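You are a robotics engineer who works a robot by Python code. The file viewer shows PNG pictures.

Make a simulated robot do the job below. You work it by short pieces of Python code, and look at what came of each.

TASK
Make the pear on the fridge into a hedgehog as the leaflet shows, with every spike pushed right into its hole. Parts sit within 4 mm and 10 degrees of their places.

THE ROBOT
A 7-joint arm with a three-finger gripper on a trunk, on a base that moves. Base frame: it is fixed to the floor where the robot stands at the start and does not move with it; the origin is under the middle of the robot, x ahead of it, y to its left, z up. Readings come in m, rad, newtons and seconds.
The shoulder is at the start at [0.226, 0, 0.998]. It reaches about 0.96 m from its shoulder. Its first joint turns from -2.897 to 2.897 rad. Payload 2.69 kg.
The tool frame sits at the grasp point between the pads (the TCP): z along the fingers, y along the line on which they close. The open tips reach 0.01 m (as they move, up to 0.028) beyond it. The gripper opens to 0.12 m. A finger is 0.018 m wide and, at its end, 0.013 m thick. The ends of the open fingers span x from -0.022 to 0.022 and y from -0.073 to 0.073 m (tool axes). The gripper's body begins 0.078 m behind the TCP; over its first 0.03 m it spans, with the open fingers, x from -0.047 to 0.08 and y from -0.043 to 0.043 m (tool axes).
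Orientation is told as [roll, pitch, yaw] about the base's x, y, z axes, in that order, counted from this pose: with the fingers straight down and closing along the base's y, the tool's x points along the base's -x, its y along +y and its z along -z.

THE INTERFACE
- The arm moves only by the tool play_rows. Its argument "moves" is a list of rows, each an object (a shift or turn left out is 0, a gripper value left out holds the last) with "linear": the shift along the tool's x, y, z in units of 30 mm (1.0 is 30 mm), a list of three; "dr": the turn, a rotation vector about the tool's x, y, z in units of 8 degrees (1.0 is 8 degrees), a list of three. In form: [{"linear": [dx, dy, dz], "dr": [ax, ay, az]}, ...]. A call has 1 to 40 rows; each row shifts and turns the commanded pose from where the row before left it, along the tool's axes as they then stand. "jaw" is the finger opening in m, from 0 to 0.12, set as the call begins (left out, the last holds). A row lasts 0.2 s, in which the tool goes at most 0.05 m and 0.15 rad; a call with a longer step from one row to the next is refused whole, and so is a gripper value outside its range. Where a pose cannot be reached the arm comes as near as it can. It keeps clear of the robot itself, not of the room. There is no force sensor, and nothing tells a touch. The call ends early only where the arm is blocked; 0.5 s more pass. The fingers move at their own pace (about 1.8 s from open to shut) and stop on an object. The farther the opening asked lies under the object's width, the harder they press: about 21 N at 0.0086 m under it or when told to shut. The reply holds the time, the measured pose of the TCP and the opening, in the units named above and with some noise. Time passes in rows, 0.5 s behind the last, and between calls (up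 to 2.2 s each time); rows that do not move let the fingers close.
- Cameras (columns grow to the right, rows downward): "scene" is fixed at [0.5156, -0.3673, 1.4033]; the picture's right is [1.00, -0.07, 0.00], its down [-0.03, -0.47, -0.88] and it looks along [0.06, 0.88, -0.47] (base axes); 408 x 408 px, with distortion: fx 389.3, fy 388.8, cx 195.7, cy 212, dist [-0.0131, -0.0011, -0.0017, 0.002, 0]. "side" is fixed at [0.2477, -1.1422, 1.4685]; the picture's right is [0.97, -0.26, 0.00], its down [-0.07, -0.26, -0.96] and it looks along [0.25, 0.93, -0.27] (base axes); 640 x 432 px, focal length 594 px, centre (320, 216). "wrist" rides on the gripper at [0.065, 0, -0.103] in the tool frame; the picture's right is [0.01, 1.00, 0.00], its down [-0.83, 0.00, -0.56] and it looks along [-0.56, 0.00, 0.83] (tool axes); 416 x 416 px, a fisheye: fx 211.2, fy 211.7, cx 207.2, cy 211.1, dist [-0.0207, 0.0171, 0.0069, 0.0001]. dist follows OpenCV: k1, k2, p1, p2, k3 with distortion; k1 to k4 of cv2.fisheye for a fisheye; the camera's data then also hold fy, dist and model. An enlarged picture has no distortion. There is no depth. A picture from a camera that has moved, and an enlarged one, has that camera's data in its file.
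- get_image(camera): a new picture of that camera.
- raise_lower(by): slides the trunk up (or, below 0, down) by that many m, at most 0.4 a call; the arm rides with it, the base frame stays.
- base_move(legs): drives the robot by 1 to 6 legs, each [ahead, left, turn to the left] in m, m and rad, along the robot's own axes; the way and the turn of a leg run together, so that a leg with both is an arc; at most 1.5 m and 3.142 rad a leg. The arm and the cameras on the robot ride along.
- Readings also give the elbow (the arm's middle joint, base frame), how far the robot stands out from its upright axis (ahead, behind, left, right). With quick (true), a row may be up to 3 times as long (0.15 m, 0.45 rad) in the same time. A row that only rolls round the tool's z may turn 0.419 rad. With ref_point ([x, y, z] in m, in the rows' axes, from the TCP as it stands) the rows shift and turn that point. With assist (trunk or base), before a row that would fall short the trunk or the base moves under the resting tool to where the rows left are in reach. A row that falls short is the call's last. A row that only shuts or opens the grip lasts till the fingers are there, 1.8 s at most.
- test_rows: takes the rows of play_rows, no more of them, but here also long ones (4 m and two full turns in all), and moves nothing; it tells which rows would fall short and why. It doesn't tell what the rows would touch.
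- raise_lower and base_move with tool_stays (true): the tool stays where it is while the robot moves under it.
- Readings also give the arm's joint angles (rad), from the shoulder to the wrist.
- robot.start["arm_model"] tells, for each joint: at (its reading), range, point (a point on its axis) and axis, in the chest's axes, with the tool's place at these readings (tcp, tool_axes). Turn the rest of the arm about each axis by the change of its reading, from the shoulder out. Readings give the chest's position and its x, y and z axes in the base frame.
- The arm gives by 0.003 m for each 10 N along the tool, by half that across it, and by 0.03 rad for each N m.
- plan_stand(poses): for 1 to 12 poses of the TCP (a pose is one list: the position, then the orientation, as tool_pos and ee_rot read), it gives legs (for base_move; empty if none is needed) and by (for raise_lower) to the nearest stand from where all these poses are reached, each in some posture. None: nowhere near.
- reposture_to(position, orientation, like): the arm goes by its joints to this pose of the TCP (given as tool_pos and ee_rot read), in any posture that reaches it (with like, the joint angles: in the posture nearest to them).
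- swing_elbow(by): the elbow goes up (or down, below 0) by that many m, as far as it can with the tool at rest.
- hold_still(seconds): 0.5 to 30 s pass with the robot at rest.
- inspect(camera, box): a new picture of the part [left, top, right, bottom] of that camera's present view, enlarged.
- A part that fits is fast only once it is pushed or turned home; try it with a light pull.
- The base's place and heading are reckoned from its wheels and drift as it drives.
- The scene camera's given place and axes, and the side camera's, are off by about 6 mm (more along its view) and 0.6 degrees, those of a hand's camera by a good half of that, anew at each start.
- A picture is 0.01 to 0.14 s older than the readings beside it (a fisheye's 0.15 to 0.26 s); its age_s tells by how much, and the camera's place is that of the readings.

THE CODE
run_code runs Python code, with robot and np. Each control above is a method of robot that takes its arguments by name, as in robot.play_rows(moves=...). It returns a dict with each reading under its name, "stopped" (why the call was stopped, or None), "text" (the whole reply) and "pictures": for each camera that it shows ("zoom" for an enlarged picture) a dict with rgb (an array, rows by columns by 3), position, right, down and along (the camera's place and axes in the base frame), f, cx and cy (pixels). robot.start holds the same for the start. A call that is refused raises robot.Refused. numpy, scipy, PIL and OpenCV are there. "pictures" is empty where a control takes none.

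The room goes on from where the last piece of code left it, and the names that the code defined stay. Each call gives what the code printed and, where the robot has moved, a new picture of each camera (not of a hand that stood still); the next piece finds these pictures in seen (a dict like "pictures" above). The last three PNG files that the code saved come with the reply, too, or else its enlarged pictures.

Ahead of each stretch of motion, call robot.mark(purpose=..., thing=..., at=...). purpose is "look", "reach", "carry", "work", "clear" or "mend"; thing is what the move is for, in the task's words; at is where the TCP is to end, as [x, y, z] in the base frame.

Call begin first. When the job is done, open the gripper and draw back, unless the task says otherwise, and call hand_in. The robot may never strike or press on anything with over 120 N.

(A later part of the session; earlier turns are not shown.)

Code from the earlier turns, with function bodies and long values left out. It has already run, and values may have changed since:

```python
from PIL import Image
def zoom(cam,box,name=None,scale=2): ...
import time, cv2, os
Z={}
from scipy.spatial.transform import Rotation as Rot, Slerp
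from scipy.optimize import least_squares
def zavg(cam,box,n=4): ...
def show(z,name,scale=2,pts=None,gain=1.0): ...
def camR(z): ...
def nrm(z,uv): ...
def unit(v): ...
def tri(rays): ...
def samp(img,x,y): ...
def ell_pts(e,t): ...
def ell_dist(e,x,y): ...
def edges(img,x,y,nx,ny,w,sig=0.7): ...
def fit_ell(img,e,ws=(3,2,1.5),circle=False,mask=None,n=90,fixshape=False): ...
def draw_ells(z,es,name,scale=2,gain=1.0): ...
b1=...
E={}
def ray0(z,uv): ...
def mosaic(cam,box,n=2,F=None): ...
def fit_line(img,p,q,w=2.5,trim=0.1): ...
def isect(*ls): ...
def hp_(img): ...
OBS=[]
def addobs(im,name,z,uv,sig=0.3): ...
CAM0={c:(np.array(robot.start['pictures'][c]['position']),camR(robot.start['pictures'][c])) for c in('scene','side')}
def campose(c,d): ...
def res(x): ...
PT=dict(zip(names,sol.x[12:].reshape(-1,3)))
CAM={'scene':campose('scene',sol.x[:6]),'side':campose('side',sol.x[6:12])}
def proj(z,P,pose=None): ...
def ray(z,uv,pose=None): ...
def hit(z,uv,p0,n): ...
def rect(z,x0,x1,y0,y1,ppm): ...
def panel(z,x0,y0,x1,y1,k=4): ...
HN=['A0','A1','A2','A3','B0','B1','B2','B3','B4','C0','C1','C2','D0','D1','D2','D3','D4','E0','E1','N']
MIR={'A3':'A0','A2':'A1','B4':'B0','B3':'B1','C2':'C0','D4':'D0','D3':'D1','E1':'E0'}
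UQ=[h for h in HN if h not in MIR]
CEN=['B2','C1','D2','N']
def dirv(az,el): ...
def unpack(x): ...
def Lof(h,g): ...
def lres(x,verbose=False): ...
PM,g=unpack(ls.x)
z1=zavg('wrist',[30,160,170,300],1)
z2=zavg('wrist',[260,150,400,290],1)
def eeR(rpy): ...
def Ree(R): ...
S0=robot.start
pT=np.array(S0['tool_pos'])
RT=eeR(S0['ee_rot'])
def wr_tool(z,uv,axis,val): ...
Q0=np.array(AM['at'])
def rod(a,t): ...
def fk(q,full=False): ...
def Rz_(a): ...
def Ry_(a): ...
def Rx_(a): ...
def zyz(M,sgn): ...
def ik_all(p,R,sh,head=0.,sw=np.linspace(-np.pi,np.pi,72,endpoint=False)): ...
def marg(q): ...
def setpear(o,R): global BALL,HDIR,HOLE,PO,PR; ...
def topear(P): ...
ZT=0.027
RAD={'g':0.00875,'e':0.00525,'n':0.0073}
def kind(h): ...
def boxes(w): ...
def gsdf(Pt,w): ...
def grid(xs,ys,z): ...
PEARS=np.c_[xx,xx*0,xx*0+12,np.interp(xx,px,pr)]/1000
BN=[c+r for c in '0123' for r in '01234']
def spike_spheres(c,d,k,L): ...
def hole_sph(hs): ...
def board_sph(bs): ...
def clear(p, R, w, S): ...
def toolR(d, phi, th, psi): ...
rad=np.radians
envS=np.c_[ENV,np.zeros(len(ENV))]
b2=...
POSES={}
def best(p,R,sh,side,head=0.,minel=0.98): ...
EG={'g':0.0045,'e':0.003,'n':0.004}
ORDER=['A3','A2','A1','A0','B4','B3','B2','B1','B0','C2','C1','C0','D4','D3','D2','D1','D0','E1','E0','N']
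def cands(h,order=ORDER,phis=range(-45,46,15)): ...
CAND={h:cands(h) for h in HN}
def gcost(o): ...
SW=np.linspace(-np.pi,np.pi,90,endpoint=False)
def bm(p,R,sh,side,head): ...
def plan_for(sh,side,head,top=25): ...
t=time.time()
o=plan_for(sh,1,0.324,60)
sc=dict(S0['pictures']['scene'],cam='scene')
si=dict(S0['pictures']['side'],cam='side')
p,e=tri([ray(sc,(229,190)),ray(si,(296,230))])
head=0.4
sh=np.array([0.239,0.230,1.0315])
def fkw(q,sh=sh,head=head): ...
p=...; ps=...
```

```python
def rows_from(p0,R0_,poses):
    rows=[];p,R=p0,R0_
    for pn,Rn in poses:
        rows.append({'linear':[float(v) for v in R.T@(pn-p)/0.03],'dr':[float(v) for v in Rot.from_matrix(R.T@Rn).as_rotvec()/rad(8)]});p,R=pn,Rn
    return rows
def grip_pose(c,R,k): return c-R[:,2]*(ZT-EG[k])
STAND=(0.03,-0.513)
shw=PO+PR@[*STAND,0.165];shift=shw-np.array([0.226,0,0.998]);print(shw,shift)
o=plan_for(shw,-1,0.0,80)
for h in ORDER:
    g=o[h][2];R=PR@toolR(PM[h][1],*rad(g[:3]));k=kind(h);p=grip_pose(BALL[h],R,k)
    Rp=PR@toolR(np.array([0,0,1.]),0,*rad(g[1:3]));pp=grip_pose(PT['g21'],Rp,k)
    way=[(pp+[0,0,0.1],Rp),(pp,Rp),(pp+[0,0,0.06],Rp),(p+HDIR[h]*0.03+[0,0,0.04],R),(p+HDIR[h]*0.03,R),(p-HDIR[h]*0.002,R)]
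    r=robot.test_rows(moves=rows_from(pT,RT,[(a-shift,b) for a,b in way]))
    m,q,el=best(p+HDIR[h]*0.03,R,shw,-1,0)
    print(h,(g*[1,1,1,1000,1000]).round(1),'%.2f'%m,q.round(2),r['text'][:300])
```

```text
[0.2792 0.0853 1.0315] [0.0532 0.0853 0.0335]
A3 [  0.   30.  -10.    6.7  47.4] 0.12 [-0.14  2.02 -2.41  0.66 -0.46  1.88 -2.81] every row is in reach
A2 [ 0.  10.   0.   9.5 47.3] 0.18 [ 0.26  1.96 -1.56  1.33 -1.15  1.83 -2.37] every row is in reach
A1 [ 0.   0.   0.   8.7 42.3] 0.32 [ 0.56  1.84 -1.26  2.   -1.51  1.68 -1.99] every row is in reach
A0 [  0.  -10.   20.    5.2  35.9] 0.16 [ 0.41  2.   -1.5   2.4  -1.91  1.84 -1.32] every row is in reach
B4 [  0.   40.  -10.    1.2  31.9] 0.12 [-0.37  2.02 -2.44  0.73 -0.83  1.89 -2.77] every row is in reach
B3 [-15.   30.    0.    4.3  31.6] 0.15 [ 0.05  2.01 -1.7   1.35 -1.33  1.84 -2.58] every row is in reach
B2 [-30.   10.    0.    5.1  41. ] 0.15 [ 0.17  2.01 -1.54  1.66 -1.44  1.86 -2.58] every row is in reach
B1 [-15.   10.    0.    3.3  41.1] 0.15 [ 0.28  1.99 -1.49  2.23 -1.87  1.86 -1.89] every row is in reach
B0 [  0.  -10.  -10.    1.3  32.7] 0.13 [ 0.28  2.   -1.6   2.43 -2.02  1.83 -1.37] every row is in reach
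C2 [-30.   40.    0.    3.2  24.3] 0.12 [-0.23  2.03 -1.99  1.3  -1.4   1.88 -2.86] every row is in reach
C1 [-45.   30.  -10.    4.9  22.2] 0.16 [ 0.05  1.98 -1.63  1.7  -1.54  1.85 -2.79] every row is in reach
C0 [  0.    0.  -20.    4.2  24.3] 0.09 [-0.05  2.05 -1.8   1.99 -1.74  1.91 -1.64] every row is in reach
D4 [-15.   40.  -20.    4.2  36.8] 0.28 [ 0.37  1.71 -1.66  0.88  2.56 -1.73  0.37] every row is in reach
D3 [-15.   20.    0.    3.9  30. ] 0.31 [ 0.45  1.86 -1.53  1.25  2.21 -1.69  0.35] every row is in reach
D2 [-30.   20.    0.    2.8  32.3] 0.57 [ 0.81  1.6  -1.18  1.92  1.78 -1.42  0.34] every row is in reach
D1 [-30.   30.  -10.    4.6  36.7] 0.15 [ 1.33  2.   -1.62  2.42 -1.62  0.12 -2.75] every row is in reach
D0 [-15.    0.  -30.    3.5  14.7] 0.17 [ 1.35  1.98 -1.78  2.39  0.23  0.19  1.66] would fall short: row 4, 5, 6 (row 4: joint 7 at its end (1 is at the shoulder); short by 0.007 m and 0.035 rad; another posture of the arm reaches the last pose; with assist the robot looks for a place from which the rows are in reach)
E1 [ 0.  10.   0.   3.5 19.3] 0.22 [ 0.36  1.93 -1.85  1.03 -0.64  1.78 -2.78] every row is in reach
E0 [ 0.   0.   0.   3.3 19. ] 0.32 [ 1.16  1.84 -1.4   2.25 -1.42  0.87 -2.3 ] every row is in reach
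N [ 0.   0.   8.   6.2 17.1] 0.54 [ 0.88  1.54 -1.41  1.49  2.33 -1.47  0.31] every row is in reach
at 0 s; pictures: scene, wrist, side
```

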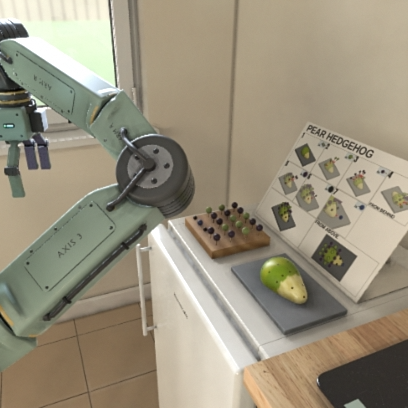

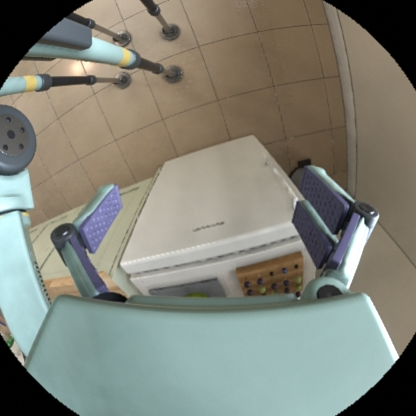

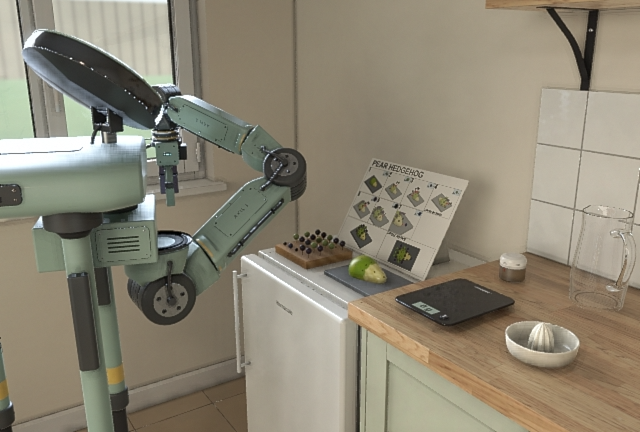

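```python
LOG=[]
def rd(r):
    global MEAS,LAST
    LAST=r;MEAS=(np.array(r['tool_pos']),eeR(r['ee_rot']));LOG.append({k:v for k,v in r.items() if k!='pictures'});return r
def path(start,way,win=0.4):
    # way: (p,R,v[,w]) ; blended, sampled every 0.2 s
    ts=[0];P=[start[0]];Rs=[start[1]]
    for w_ in way:
        p,R,v=w_[:3];om=w_[3] if len(w_)>3 else 0.6
        T=max(np.linalg.norm(p-P[-1])/v,Rot.from_matrix(Rs[-1].T@R).magnitude()/om,0.02);ts.append(ts[-1]+T);P.append(p);Rs.append(R)
    n=int(np.ceil((ts[-1]+win)/0.2-1e-6));ts=np.array(ts)*(n*0.2-win)/ts[-1];P=np.array(P);sl=Slerp(ts,Rot.from_matrix(np.array(Rs)));out=[]
    for i in range(1,n+1):
        tt=np.clip(i*0.2-np.linspace(0,win,9),0,ts[-1])
        out.append((np.array([np.interp(tt,ts,P[:,j]).mean() for j in range(3)]),sl(tt).mean().as_matrix()))
    out[-1]=(P[-1],Rs[-1]);return out
def play(poses,jaw=None,test=True):
    global CMD
    rows=rows_from(*CMD,poses)
    if test:
        t=robot.test_rows(moves=rows)['text']
        if 'every row' not in t: raise RuntimeError(t)
    kw={} if jaw is None else {'jaw':float(jaw)}
    r=rd(robot.play_rows(moves=rows,**kw));CMD=poses[-1]
    print('t=%.1f rows %d'%(r['time'],len(rows)),'err mm',((MEAS[0]-CMD[0])*1000).round(1),'deg',np.degrees(Rot.from_matrix(MEAS[1]@CMD[1].T).as_rotvec()).round(2),'w',r['gripper_width'],'q',np.round(r['joint angles'],2),'chest',r['chest position'][2],r['stopped'] or '')
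    return r
def mark(purpose,thing,at): robot.mark(purpose=purpose,thing=thing,at=[round(float(v),4) for v in at])
UP=np.array([0,0,1.])
Rp=PR@toolR(UP,0,0,0);pg=grip_pose(PT['g20'],Rp,'g')
mark('reach','green spike',pg)
r=rd(robot.base_move(legs=[[0.053,0.085,0.0]]));print(r['text'])
r=rd(robot.raise_lower(by=0.033));print(r['text'])
CMD=MEAS
r=play(path(CMD,[(pg+[-0.03,-0.01,0.14],Rp,0.2)]),jaw=0.023);print(r['text'],r['pictures'].keys())
```

```text
time: 1.6
tool_pos: [0.309, 0.4174, 1.1111]
ee_rot: [0.001, 0.001, 0.001]
gripper_width: 0.1201
joint angles: [-0.314, 2.079, -0.906, 1.873, -0.833, 1.95, -0.628]
elbow: [0.5584, 0.2064, 1.1911]
trunk travel left (down, up): [-0.575, 0.038]
robot x, y, heading: [0.0512, 0.0839, 0.003]
stands out: [0.58, 0.306, 0.414, 0.306]
chest position: [0.1792, 0.0851, 0.9978]
chest axes: [[1.0, 0.0003, -0.0002], [-0.0003, 1.0, -0.0004], [0.0002, 0.0004, 1.0]]
time: 2.6
tool_pos: [0.3109, 0.4183, 1.1438]
ee_rot: [0.001, 0.001, 0.001]
gripper_width: 0.1201
joint angles: [-0.314, 2.08, -0.906, 1.873, -0.831, 1.95, -0.628]
elbow: [0.557, 0.2037, 1.2238]
trunk travel left (down, up): [-0.608, 0.005]
robot x, y, heading: [0.0515, 0.0843, 0.003]
stands out: [0.579, 0.306, 0.414, 0.306]
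chest position: [0.1787, 0.0858, 1.0292]
chest axes: [[1.0, 0.0003, -0.0001], [-0.0003, 1.0, 0.0], [0.0001, 0.0, 1.0]]
t=5.7 rows 12 err mm [ 1.6 -1.5  0.9] deg [-0.4  -0.07 -0.21] w 0.0229 q [ 0.    1.91 -1.25  1.39 -1.28  1.94 -1.96] chest 1.0308 
time: 5.7
tool_pos: [0.6732, 0.4469, 1.0638]
ee_rot: [-0.007, 0.001, 0.32]
gripper_width: 0.0229
joint angles: [0.002, 1.908, -1.248, 1.393, -1.278, 1.939, -1.962]
elbow: [0.6129, 0.1174, 1.1586]
joints allow a turn about the tool's z of: [5.061, -1.047]
trunk travel left (down, up): [-0.608, 0.005]
robot x, y, heading: [0.0515, 0.0843, 0.003]
stands out: [0.669, 0.306, 0.41, 0.306]
chest position: [0.1795, 0.0852, 1.0308]
chest axes: [[1.0, 0.0003, 0.0], [-0.0003, 1.0, 0.0], [0.0, 0.0, 1.0]] dict_keys([])
at 6 s; pictures: scene, wrist, side
```

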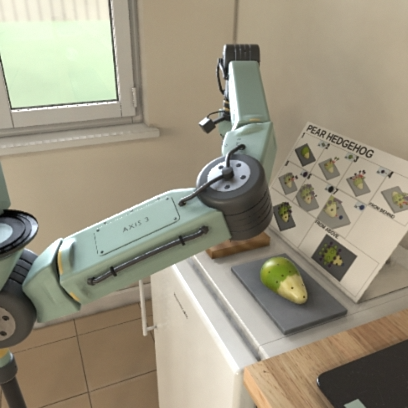

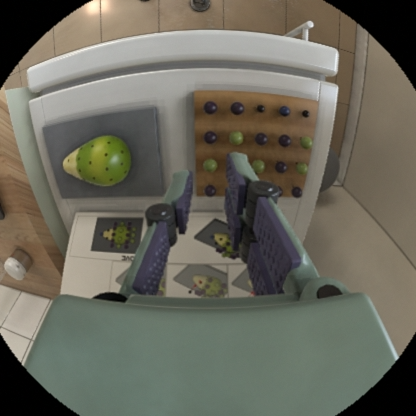

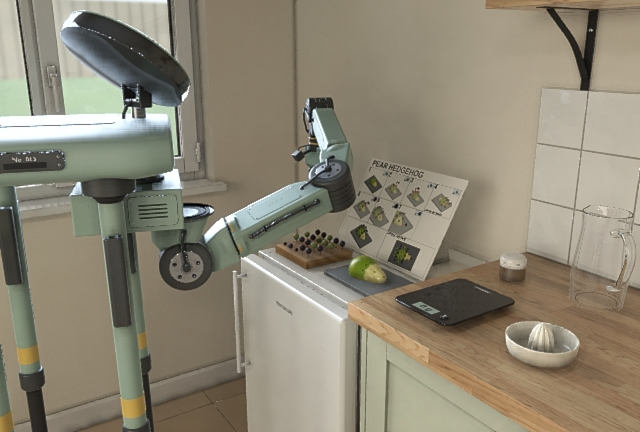

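```python
WK=S0['pictures']['wrist']
def fish(q):
    q=np.asarray(q,float);r=np.hypot(q[...,0],q[...,1]);t=np.arctan2(r,q[...,2]);k=WK['dist'];td=t*(1+k[0]*t**2+k[1]*t**4+k[2]*t**6+k[3]*t**8);s=td/np.maximum(r,1e-9)
    return np.stack([WK['cx']+WK['f']*q[...,0]*s,WK['cy']+WK['fy']*q[...,1]*s],-1)
def wzoom(c,size=70,n=1):
    x0=int(np.clip(round(c[0]-size/2),0,416-size));y0=int(np.clip(round(c[1]-size/2),0,416-size))
    return zavg('wrist',[x0,y0,x0+size,y0+size],n)
W1={'pear':wzoom((98,160),80,2),'b1':wzoom((228,135),80,2),'b2':wzoom((285,140),80,2),'b3':wzoom((212,180),80,2),'b4':wzoom((285,180),80,2)}
for k,z in W1.items(): print(k,z['f'],z['cx'],z['cy'],z['position'],z['along'],z['age_s'])
z=W1['pear'];print(MEAS[1].T@(z['position']-MEAS[0]),'\n',MEAS[1].T@camR(z))
show(W1['pear'],'a.png',2.5,pts={h:proj(z,HOLE[h],(z['position'],camR(z))) for h in HN})
show(np.hstack([W1['b1']['rgb'],W1['b2']['rgb']]),'b.png',1.8)
show(np.hstack([W1['b3']['rgb'],wzoom((212,215),150)['rgb']]),'c.png',1.8)
```

```text
pear 700.3 654.5 426.4 [0.6102 0.427  1.1671] [ 0.528   0.1723 -0.8316] 0.236
b1 898.9 103.9 570.9 [0.6102 0.427  1.1671] [ 0.528   0.1723 -0.8316] 0.236
b2 795.1 -145.3 531.2 [0.6102 0.427  1.1671] [ 0.528   0.1723 -0.8316] 0.236
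b3 1038.6 182.2 370.7 [0.6102 0.427  1.1671] [ 0.528   0.1723 -0.8316] 0.236
b4 873.3 -158.4 359.9 [0.6102 0.427  1.1671] [ 0.528   0.1723 -0.8316] 0.236
[ 0.0662  0.0002 -0.1032] 
 [[ 0.0052 -0.831  -0.5563]
 [ 1.      0.004   0.0032]
 [-0.0004 -0.5563  0.831 ]]
at 6 s; pictures: a.png, b.png, c.png
```

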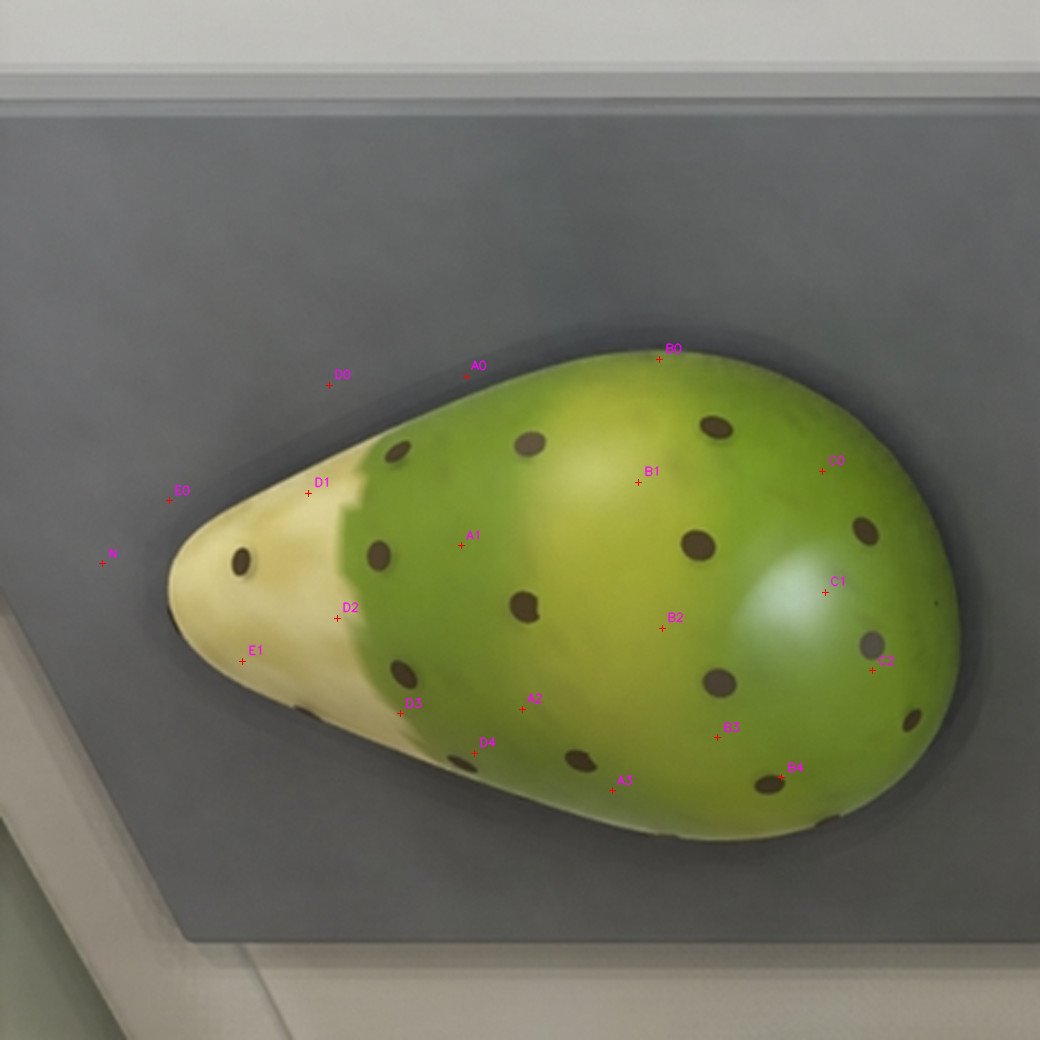

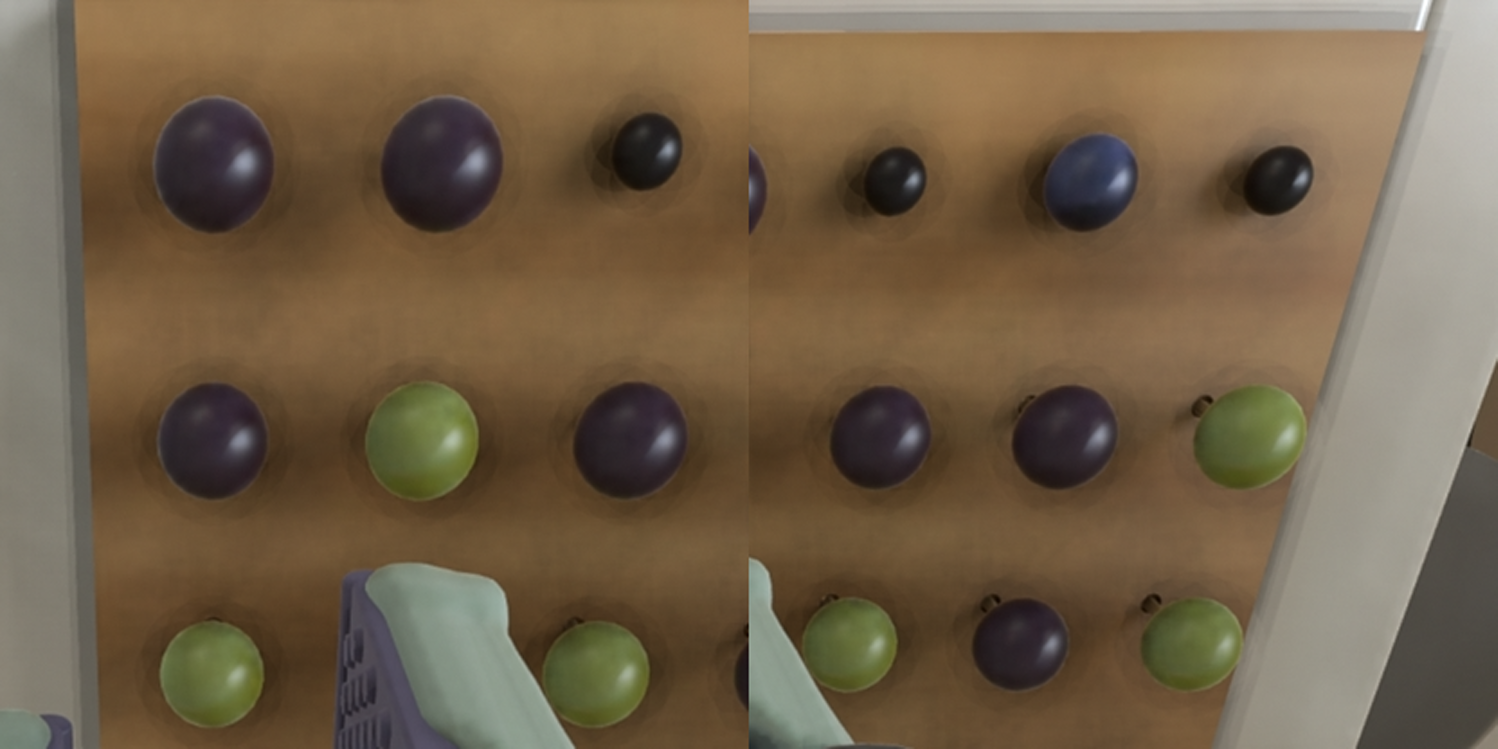

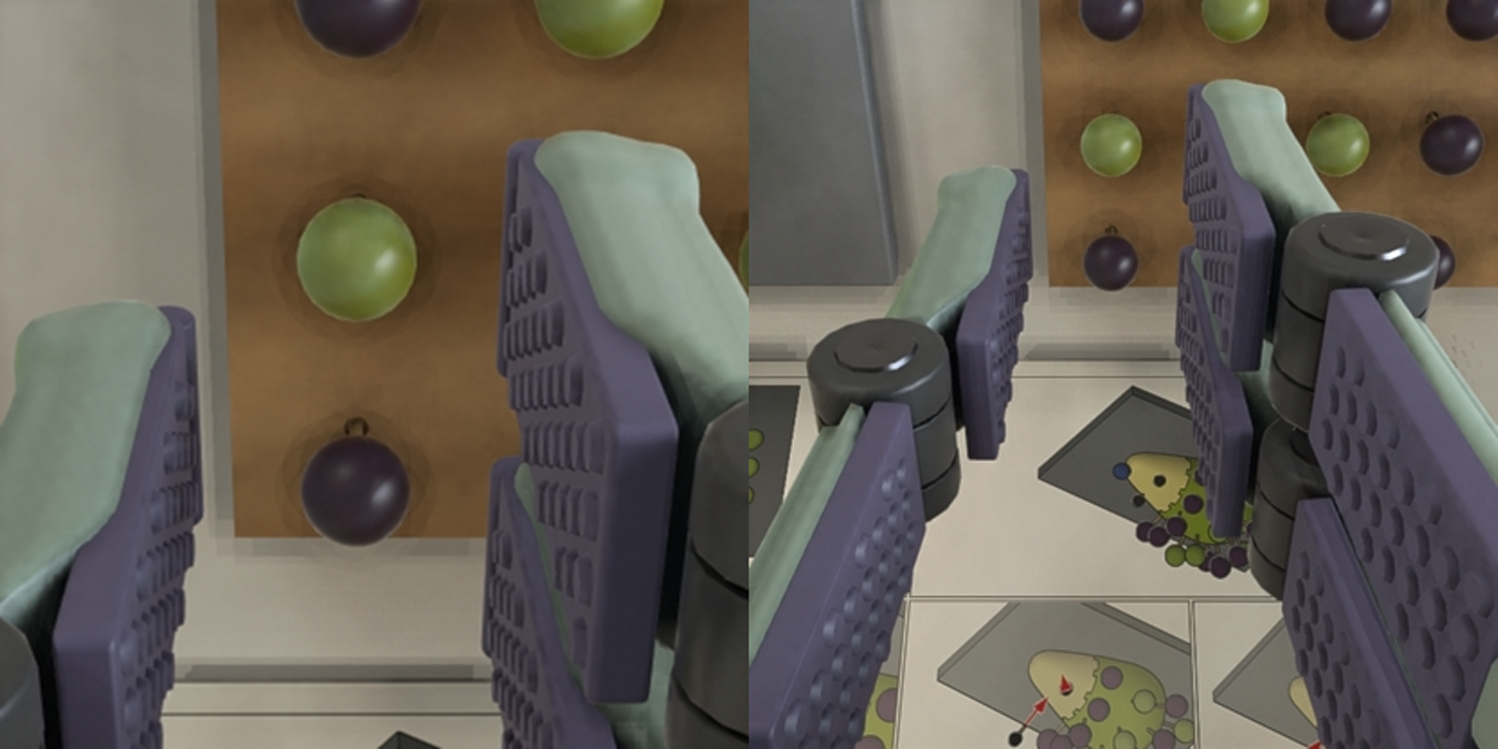

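```python
TT=np.linspace(0,2*np.pi,72,endpoint=False)
def basis(n):
    n=unit(n);a=unit(np.cross(n,[0.31,0.52,0.8] if abs(n@unit([0.31,0.52,0.8]))<0.9 else [1,0,0]));return a,np.cross(n,a)
def disc(c,n,r):
    a,b=basis(n);return c+r*(np.cos(TT)[:,None]*a+np.sin(TT)[:,None]*b)
def outline(c,d,r,eye,k=1.06):
    A=r*(np.eye(3)+(k-1)*np.outer(d,d));v=np.linalg.solve(A,eye-c);L=np.linalg.norm(v)
    return c+disc(v/L**2,v,np.sqrt(1-1/L**2))@A.T
def zpose(z): return z['pose'] if 'pose' in z else CAM[z['cam']]
def locate(z,C,c3,ws=(4,2,1.5),vis=None,shift=(0,0),scale=True):
    uv=proj(z,C);c=proj(z,c3);img=z['rgb'];t=np.roll(uv,-1,0)-np.roll(uv,1,0);n=unit(np.c_[t[:,1],-t[:,0]])
    if np.mean(((uv-c)*n).sum(1))<0: n=-n
    p=np.r_[shift,0.]
    for w in ws:
        U=uv+p[:2]+n*p[2];x,y,g=edges(img,U[:,0],U[:,1],n[:,0],n[:,1],w)
        ok=(U[:,0]>2)&(U[:,1]>2)&(U[:,0]<img.shape[1]-2)&(U[:,1]<img.shape[0]-2)
        if vis is not None: ok&=vis
        if ok.sum()<20: return None
        wt=np.clip(g/(np.percentile(g[ok],60)+1e-6),0,1)*ok;off=((np.c_[x,y]-uv)*n).sum(1)
        r=least_squares(lambda a:np.r_[(n@a[:2]+a[2]-off)*wt,a[2]*(0.15 if scale else 3)],p,loss='cauchy',f_scale=0.35);p=r.x
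    inl=(np.abs(n@p[:2]+p[2]-off)<0.6)&(wt>0.3)
    ev=np.linalg.eigvalsh(np.cov(n[inl].T))[0] if inl.sum()>5 else 0
    return dict(uv=c+p[:2],shift=p[:2],grow=p[2],inl=inl.mean(),cond=ev,rpx=np.mean(np.linalg.norm(uv-c,axis=1)),g=np.median(g[ok]),C=uv+p[:2]+n*p[2])
def pnp(pose,obs,prior=(0.02,0.03)):
    p0,R0_=pose
    def f(x):
        R=R0_@Rot.from_rotvec(x[3:]).as_matrix();r=[]
        for P,xy,s in obs: q=R.T@(P-p0-x[:3]);r+=list((q[:2]/q[2]-xy)/s)
        return np.r_[r,x[:3]/prior[0],x[3:]/prior[1]]
    r=least_squares(f,np.zeros(6),loss='soft_l1',x_scale=0.001)
    return (p0+r.x[:3],R0_@Rot.from_rotvec(r.x[3:]).as_matrix()),r
HR=0.0024
ob=[(HOLE[h],nrm(W1['pear'],np.array(uv)/2.5),1/700) for h,uv in dict(A0=(530,444),A1=(524,607),B1=(698,545),C1=(872,645),E0=(241,562),B3=(769,784)).items()]
ob+=[(PT['g'+b],nrm(W1['b1'],np.array(uv)/1.8),2/900) for b,uv in{'00':(213,164),'11':(422,440),'20':(212,674)}.items()]
ob+=[(PT['g'+b],nrm(W1['b2'],(np.array(uv)-[749,0])/1.8),2/900) for b,uv in{'04':(1279,180),'24':(1192,644)}.items()]
pose1,r=pnp((W1['pear']['position'],camR(W1['pear'])),ob);print(r.x,np.abs(r.fun).max())
for z in W1.values(): z['pose']=pose1
OBS=[o for o in OBS if o[0] in('scene','side') and not(o[1] in HN or o[1][0]=='g')]
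def draw(z,found,name=None,scale=2,gain=1.0):
    im=show(z,None,scale,gain=gain)
    for k,f in found.items():
        cv2.polylines(im,[np.round((f['C']*scale-0.5)*16).astype(np.int32)],True,(255,255,0),1,cv2.LINE_AA,4)
        cv2.putText(im,str(k),(int(f['uv'][0]*scale)+5,int(f['uv'][1]*scale)-5),cv2.FONT_HERSHEY_SIMPLEX,0.45,(255,0,255),1,cv2.LINE_AA)
    if name: Image.fromarray(im).save(name)
    return im
def inimg(z,P,m=8):
    uv=proj(z,P);return m<uv[0]<z['rgb'].shape[1]-m and m<uv[1]<z['rgb'].shape[0]-m
for im,z in(('scene',Z['sc_pear']),('side',Z['si_pear']),('w1',W1['pear'])):
    F={}
    for h in HN:
        c=unit(zpose(z)[0]-HOLE[h])@HDIR[h]
        if c<0.3: continue
        f=locate(z,disc(HOLE[h],HDIR[h],HR),HOLE[h],ws=(2,1.5,1.25));F[h]=f;addobs(im,h,z,f['uv'],0.15/c**0.5/max(f['inl'],0.3))
        print(im,h,f['shift'].round(2),round(f['grow'],2),round(f['inl'],2),round(c,2))
draw(z,F,'a.png',2.5)
for im,z,bs in(('scene',Z['sc_b1'],list(b1)),('scene',Z['sc_b2'],list(b2)),('side',Z['si_board'],BN),('w1',W1['b1'],['00','01','02','10','11','12','20']),('w1',W1['b2'],['03','04','13','14','22','23','24']),('w1',W1['b3'],['30']),('w1',W1['b4'],['33','34'])):
    gg=[]
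    for b in bs:
        f=locate(z,outline(PT['g'+b],UP,RAD[kind(b)],zpose(z)[0]),PT['g'+b],ws=(3,2,1.5));addobs(im,'g'+b,z,f['uv'],0.2/max(f['inl'],0.3));gg.append((b,round(float(f['grow']/f['rpx']*RAD[kind(b)]*1000),2),round(float(f['inl']),2)))
    print(im,gg)
```

```text
[-0.0088 -0.0047  0.0064  0.0015 -0.0028  0.0044] 1.2599710934715902
scene A0 [-0.13 -0.15] -0.21 0.89 0.68
scene A1 [ 0.22 -0.13] -0.29 1.0 0.65
scene A2 [ 0.16 -0.02] -0.22 1.0 0.33
scene B1 [0.04 0.04] -0.17 1.0 0.34
scene D0 [-0.11  0.09] -0.26 1.0 0.84
scene D1 [-0.07 -0.11] -0.22 1.0 0.89
scene D2 [ 0.15 -0.22] -0.19 1.0 0.72
scene D3 [-0.2   0.14] -0.22 1.0 0.37
scene E0 [0.04 0.03] -0.34 1.0 0.95
scene E1 [0.14 0.14] -0.41 1.0 0.4
scene N [-0.03  0.  ] -0.36 1.0 0.83
side A0 [-0.05  0.06] -0.09 1.0 0.6
side A1 [ 0.13 -0.15] -0.28 1.0 0.44
side D0 [-0.01  0.15] -0.27 1.0 0.83
side D1 [-0.14 -0.02] -0.22 1.0 0.75
side D2 [ 0.07 -0.23] -0.24 1.0 0.51
side E0 [ 0.   -0.04] -0.36 1.0 0.84
side N [ 0.02 -0.09] -0.35 1.0 0.8
w1 A0 [0.16 0.09] -0.27 1.0 0.69
w1 A1 [-0.1   0.39] -0.31 0.88 0.89
w1 A2 [-0.29  0.38] -0.29 0.89 0.68
w1 B0 [1.21 0.8 ] -0.27 1.0 0.72
w1 B1 [1.42 0.57] -0.26 1.0 0.97
w1 B2 [1.27 0.13] -0.22 1.0 0.95
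w1 B3 [ 0.8  -0.23] -0.25 1.0 0.65
w1 C0 [-0.83  0.76] -0.26 1.0 0.76
w1 C1 [0.64 0.13] -0.24 1.0 0.81
w1 C2 [-0.91  0.91] -0.25 1.0 0.47
w1 D0 [0.33 0.19] -0.24 1.0 0.41
w1 D1 [0.21 0.16] -0.23 1.0 0.64
w1 D2 [-0.39  0.32] -0.21 1.0 0.61
w1 D3 [-0.04  0.28] -0.15 1.0 0.34
w1 E0 [-0.57  0.12] -0.29 1.0 0.5
Traceback (most recent call last):
  File "code26", line 57, in <module>
    for im,z,bs in(('scene',Z['sc_b1'],list(b1)),('scene',Z['sc_b2'],list(b2)),('side',Z['si_board'],BN),('w1',W1['b1'],['00','01','02','10','11','12','20']),('w1',W1['b2'],['03','04','13','14','22','23','24']),('w1',W1['b3'],['30']),('w1',W1['b4'],['33','34'])):
                                                                     ~~~~^^^^
TypeError: 'numpy.float64' object is not iterable
at 6 s; pictures: a.png
```

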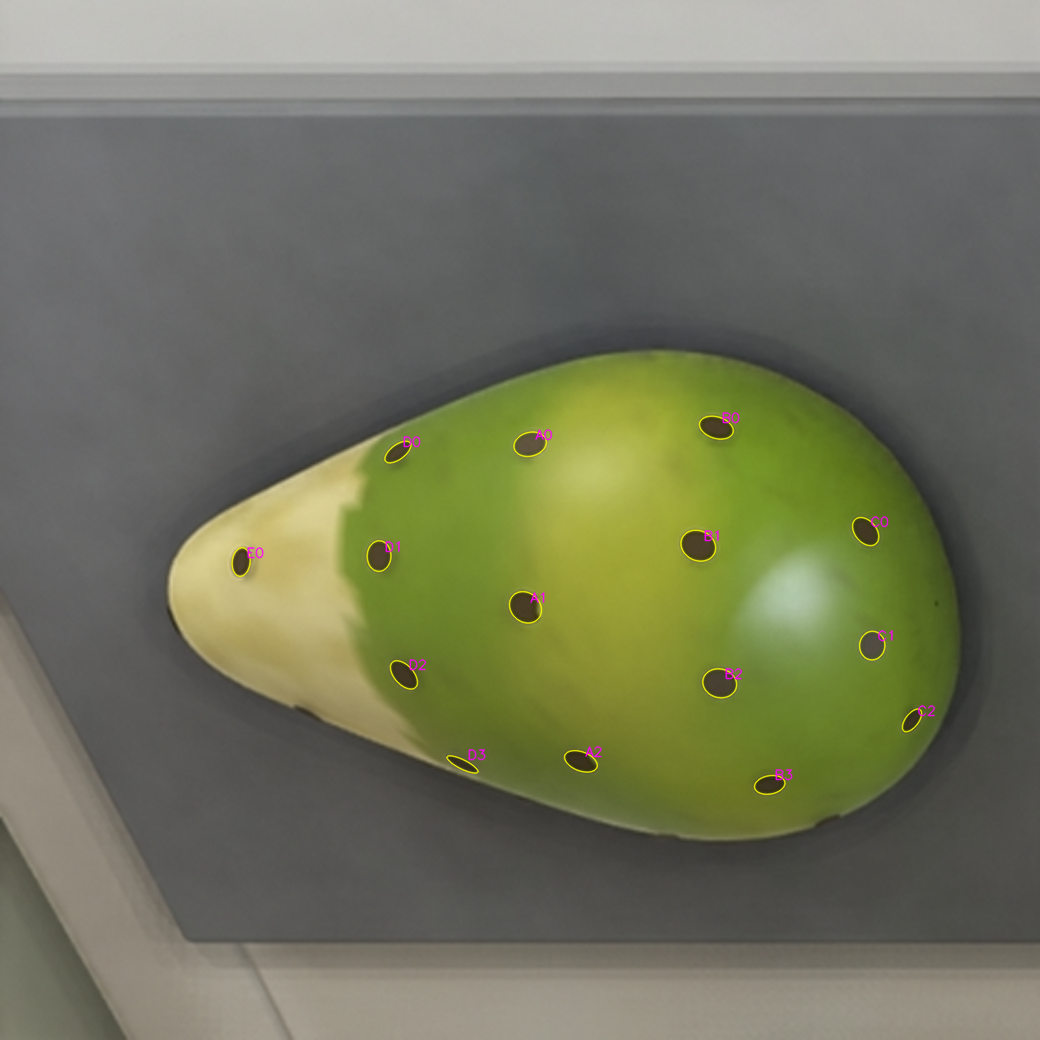

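```python
HR=0.0023
def _a():
    for im,z,bs in(('scene',Z['sc_b1'],list(E['sc_b1'])),('scene',Z['sc_b2'],list(E['sc_b2'])),('side',Z['si_board'],BN),('w1',W1['b1'],['00','01','02','10','11','12','20']),('w1',W1['b2'],['03','04','13','14','22','23','24']),('w1',W1['b3'],['30']),('w1',W1['b4'],['33','34'])):
        gg=[]
        for b in bs:
            f=locate(z,outline(PT['g'+b],UP,RAD[kind(b)],zpose(z)[0]),PT['g'+b],ws=(3,2,1.5));addobs(im,'g'+b,z,f['uv'],0.2/max(f['inl'],0.3));gg.append((b,round(float(f['grow']/f['rpx']*RAD[kind(b)]*1000),2),round(float(f['inl']),2)))
        print(im,gg)
_a()
CAM['w1']=pose1
PM0={h:(PM[h][0].copy(),PM[h][1].copy()) for h in HN}
def bundle():
    global PM
    cams=list(dict.fromkeys(o[0] for o in OBS));free=[n for n in dict.fromkeys(o[1] for o in OBS) if n not in HN and sum(o[1]==n for o in OBS)>1]
    ob=[o for o in OBS if o[1] in free or o[1] in HN];alln=free+HN
    ci=np.array([cams.index(o[0]) for o in ob]);ni=np.array([alln.index(o[1]) for o in ob]);XY=np.array([o[2] for o in ob]);SG=np.array([o[3] for o in ob])
    nc=len(cams);nf=len(free);Pf=np.array([PT[n] for n in free]);Cp=np.array([CAM[c][0] for c in cams]);CR=np.array([CAM[c][1] for c in cams])
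    gi=[free.index('g'+b) for b in BN];gg=[free.index('g'+b) for b in BN if kind(b)=='g'];GR=np.array([(-0.034*int(b[1]),0.04*int(b[0])) for b in BN]);GR-=GR.mean(0)
    def un(x):
        c=x[:6*nc].reshape(-1,6);P=Pf+x[6*nc:6*nc+3*nf].reshape(-1,3);y=x[6*nc+3*nf:];o=PO+y[:3];R=PR@Rz_(y[3]);dm=y[5:].reshape(-1,3)
        m={h:PM0[h][0]/1000+dm[i] for i,h in enumerate(UQ)}
        for h,g in MIR.items(): m[h]=m[g]*[1,-1,1]
        return Cp+c[:,:3],CR@Rot.from_rotvec(c[:,3:]).as_matrix(),P,o,R,m,dm,y[4]
    def f(x):
        cp,cr,P,o,R,m,dm,ya=un(x);A=np.vstack([P,np.array([m[h] for h in HN])@R.T+o])
        q=np.einsum('ni,nij->nj',A[ni]-cp[ci],cr[ci]);r=[((q[:,:2]/q[:,2:]-XY)/SG[:,None]).ravel()]
        for c in('scene','side'):
            i=cams.index(c);r+=[CAM0[c][1].T@(cp[i]-CAM0[c][0])/[.005,.005,.01],Rot.from_matrix(CAM0[c][1].T@cr[i]).as_rotvec()/0.008]
        r+=[(P[gg,2]-P[gg,2].mean())/0.0001,dm.ravel()/0.0006,[dm[UQ.index(h),1]/1e-5 for h in CEN]]
        G=(P[gi]-P[gi].mean(0))@(PR@Rz_(ya));r+=[(G[:,:2]-GR).ravel()/0.0003,(P[gi].mean(0)-Pf[gi].mean(0))/0.0005]
        return np.concatenate(r)
    s=least_squares(f,np.zeros(6*nc+3*nf+5+3*len(UQ)),loss='soft_l1',x_scale=0.001)
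    cp,cr,P,o,R,m,dm,ya=un(s.x)
    for i,c in enumerate(cams): CAM[c]=(cp[i],cr[i])
    PT.update(zip(free,P));PM={h:(m[h]*1000,PM[h][1]) for h in HN};setpear(o,R)
    e=s.fun[:2*len(ob)].reshape(-1,2);print('rms',{c:round(float(np.sqrt((e[ci==i]**2).mean())),2) for i,c in enumerate(cams)},'board yaw',ya);print((dm*1000).round(2).tolist())
    G=(P[gi]-P[gi].mean(0))@(PR@Rz_(ya));print(((G[:,:2]-GR)*1000).round(1).tolist())
bundle()
print(PO,Rot.from_matrix(PR).as_rotvec(),[(b,topear(PT['g'+b]).round(4)) for b in('00','02','03','04','20','34')],topear(PT['bt1']))
for z in W1.values(): z['pose']=CAM['w1']
print('given',W1['pear']['position'],'model',CAM['w1'][0],np.degrees(Rot.from_matrix(CAM['w1'][1]@camR(W1['pear']).T).as_rotvec()))
Wf=wzoom((212,190),74,2);show(Wf,'a.png',2.5,gain=1.5);print(Wf['f'],Wf['cx'],Wf['cy'])
Wf2=wzoom((212,215),100,2);show(Wf2,'b.png',2.5,gain=1.5)
```

```text
scene [('00', 0.09, 0.92), ('01', 0.09, 0.86), ('02', 0.1, 0.83), ('03', 0.28, 0.81), ('04', 0.12, 0.88), ('10', 0.08, 0.89), ('11', 0.14, 0.79), ('12', 0.09, 0.94), ('13', 0.12, 0.94), ('14', 0.15, 0.83), ('20', 0.17, 0.9), ('21', 0.15, 0.81), ('22', 0.09, 0.92), ('23', 0.06, 0.88), ('24', 0.13, 0.89), ('32', 0.17, 0.89), ('33', 0.15, 0.9), ('34', 0.19, 0.99)]
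scene [('30', 0.17, 0.93), ('31', 0.16, 0.92)]
side [('00', 0.08, 0.92), ('01', 0.06, 0.93), ('02', 0.08, 0.9), ('03', 0.22, 0.96), ('04', 0.06, 0.89), ('10', 0.04, 0.93), ('11', 0.25, 0.76), ('12', 0.07, 0.93), ('13', 0.14, 0.92), ('14', 0.18, 0.82), ('20', 0.28, 0.6), ('21', 0.09, 0.81), ('22', 0.08, 0.85), ('23', 0.13, 0.88), ('24', 0.12, 0.89), ('30', 0.16, 0.9), ('31', 0.16, 0.93), ('32', 0.18, 0.85), ('33', 0.14, 0.9), ('34', 0.15, 0.9)]
w1 [('00', 0.04, 1.0), ('01', 0.12, 1.0), ('02', 0.08, 1.0), ('10', 0.04, 0.97), ('11', 0.42, 0.94), ('12', 0.09, 0.96), ('20', 0.44, 0.99)]
w1 [('03', 0.19, 0.78), ('04', 0.15, 0.9), ('13', 0.14, 0.9), ('14', 0.16, 0.71), ('22', 0.5, 0.94), ('23', 0.04, 0.96), ('24', 0.23, 0.82)]
w1 [('30', 0.04, 0.99)]
w1 [('33', 0.14, 0.54), ('34', 0.17, 1.0)]
rms {'scene': 0.39, 'side': 0.3, 'w1': 0.37} board yaw -7.306068523897322e-05
[[0.04, -0.08, 0.03], [0.08, 0.01, 0.12], [-0.23, 0.15, -0.08], [-0.25, 0.15, -0.24], [-0.31, -0.0, -0.22], [0.28, -0.02, 0.41], [-0.05, -0.0, -0.35], [0.03, 0.01, -0.08], [-0.02, -0.0, 0.01], [0.08, 0.0, 0.17], [0.16, -0.02, 0.09], [0.16, 0.0, 0.12]]
[[0.1, 0.2], [0.1, 0.2], [-0.1, -0.3], [-0.2, -0.1], [-0.2, -0.3], [-0.0, 0.1], [-0.0, 0.0], [0.1, -0.0], [-0.0, 0.1], [0.1, 0.1], [-0.0, -0.0], [0.0, -0.1], [0.0, 0.1], [0.0, 0.1], [-0.0, -0.1], [-0.2, 0.1], [-0.0, 0.0], [-0.0, 0.0], [0.1, -0.1], [0.2, -0.1]]
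[0.7562 0.2771 0.8663] [ 0.      0.     -1.2476] [('00', array([-0.1891, -0.0738,  0.0341])), ('02', array([-0.2573, -0.0743,  0.0187])), ('03', array([-0.2914, -0.0741,  0.0209])), ('04', array([-0.3254, -0.0743,  0.0187])), ('20', array([-0.1893,  0.006 ,  0.0341])), ('34', array([-0.3251,  0.0459,  0.0341]))] [-0.1687 -0.0954  0.0113]
given [0.6102 0.427  1.1671] model [0.6018 0.4221 1.1737] [ 0.0167  0.1876 -0.2218]
1142.3 180.0 327.5
at 6 s; pictures: a.png, b.png
```

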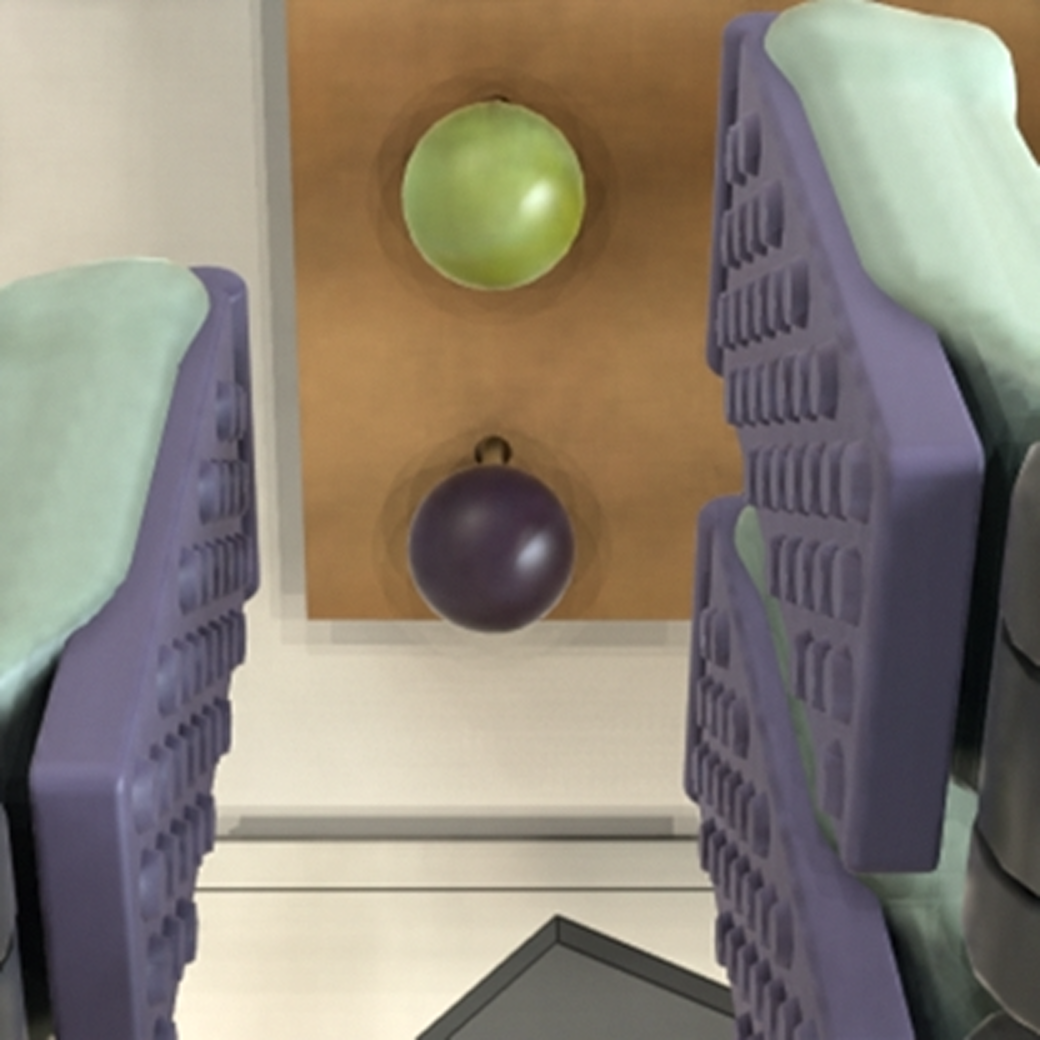

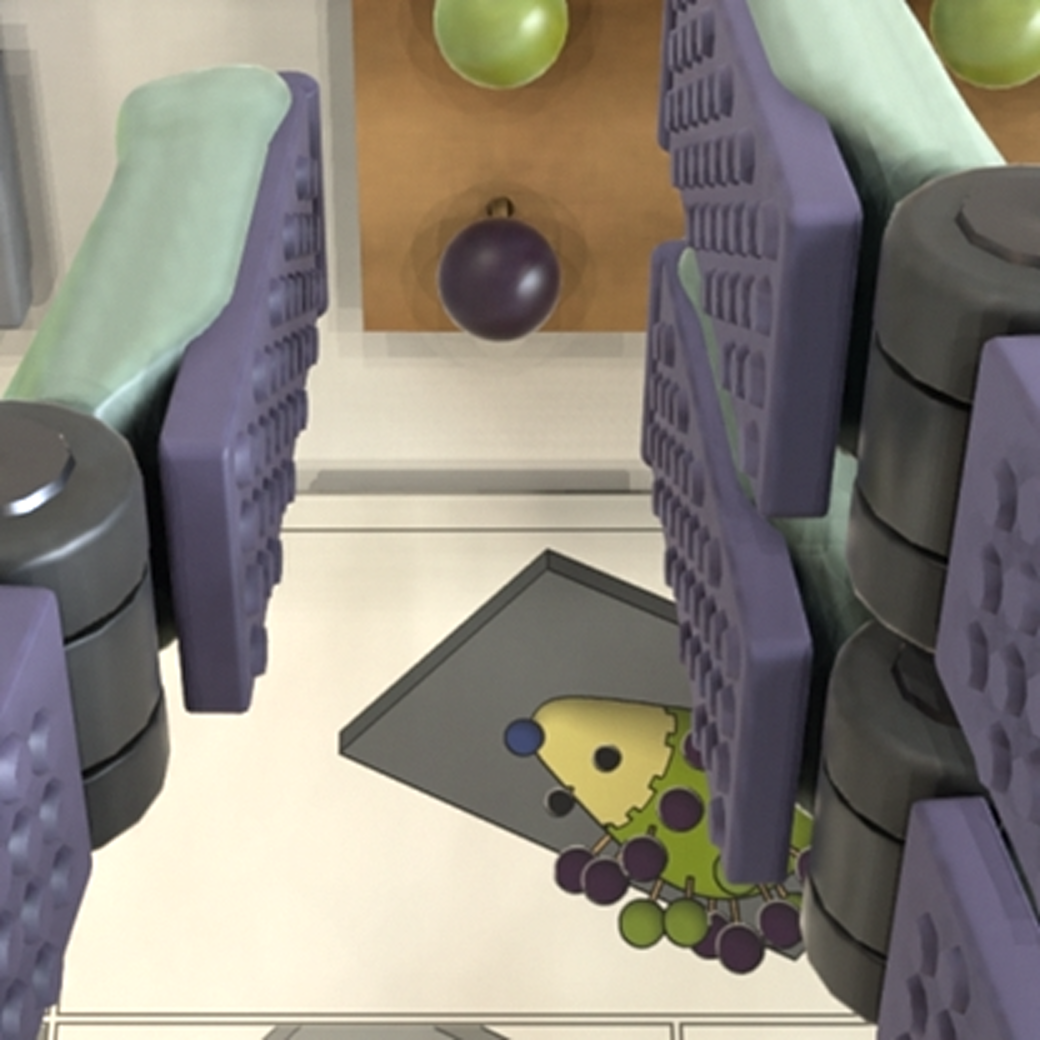

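```python
RC0=np.array([[0.0042,-0.831,-0.5563],[1,0.0036,0.002],[0.0003,-0.5563,0.831]]);RC0=(lambda u,s,v:u@v)(*np.linalg.svd(RC0));PC0=np.array([0.0655,0.0005,-0.1033])
def _a():
    ob=[]
    for z,sc,off,w,lev,pts in((Wf,2.5,0,0.0229,0,[(0,1,247,280),(0,-1,259,592),(1,1,724,25),(1,-1,707,368),(-1,1,699,508),(-1,-1,685,795)]),
        (Wf2,2.5,0,0.0229,1,[(0,1,238,455),(0,-1,252,708),(1,1,785,215),(1,-1,762,513),(-1,1,750,655),(-1,-1,728,878)]),
        (z1,1.5,0,0.12,2,[(0,1,457,148),(0,-1,477,218)]),(z1,1.5,0,0.12,3,[(0,1,322,283),(0,-1,372,362)]),
        (z2,1.5,624,0.12,2,[(1,1,763,145),(1,-1,745,215),(-1,1,735,246),(-1,-1,717,304)]),(z2,1.5,624,0.12,3,[(1,1,908,262),(1,-1,864,342),(-1,1,843,385),(-1,-1,806,444)])):
        for f,s,u,v in pts: ob.append((f,s,w,lev,nrm(z,np.array([u-off,v])/sc),(3 if w<0.1 else 2.5)/sc/z['f']))
    def f(x):
        p=PC0+x[:3];R=RC0@Rot.from_rotvec(x[3:6]).as_matrix();hw,sp,zt,zo,L,dy,dt=x[6:];r=[]
        for fi,s,w,lev,xy,sg in ob:
            P=np.array([fi*sp+s*hw,(1 if fi else -1)*(w/2+dt+dy*(lev%2)),(zt if lev<2 else zo)-L*(lev%2)]);q=R.T@(P-p);r+=list((q[:2]/q[2]-xy)/sg)
        return np.r_[r,x[:3]/0.004,x[3:6]/0.005,(zo-0.0097)/0.0005,(sp-0.013)/0.0005,dt/0.0005]
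    s=least_squares(f,np.r_[np.zeros(6),0.009,0.013,0.027,0.01,0.048,0.0007,0],x_scale=0.001,loss='soft_l1')
    print(s.x*1000,np.sqrt(np.mean(s.fun**2)));print(np.sqrt(np.diag(np.linalg.inv(s.jac.T@s.jac)))*1000)
    return PC0+s.x[:3],RC0@Rot.from_rotvec(s.x[3:6]).as_matrix(),s.x[8]
PC,RC,_zt=_a();print(PC,RC,_zt)
def tool_of(cp): R=cp[1]@RC.T;return cp[0]-R@PC,R
tw=tool_of(CAM['w1']);print('tool in model',tw[0],'cmd',CMD[0],'meas',MEAS[0],np.degrees(Rot.from_matrix(tw[1]@MEAS[1].T).as_rotvec()))
```

```text
[ 0.0258 -2.3771 -1.9339 -1.5694  0.3541  5.2983  8.6057 12.9125 27.1681  9.7272 45.0494  1.7911  0.0439] 1.1475983815930553
[0.546  0.3711 0.8887 4.2208 2.7768 2.1702 0.1165 0.1328 0.6617 0.4983 0.5125 0.1308 0.1083]
[ 0.0655 -0.0019 -0.1052] [[-0.0001 -0.8301 -0.5576]
 [ 1.     -0.0017  0.0024]
 [-0.0029 -0.5576  0.8301]] 0.02716806069505595
tool in model [0.6631 0.4436 1.0681] cmd [0.6716 0.4484 1.0629] meas [0.6732 0.4469 1.0638] [-0.1475  0.2318  0.0765]
at 6 s; pictures: none, as the robot has not moved
```

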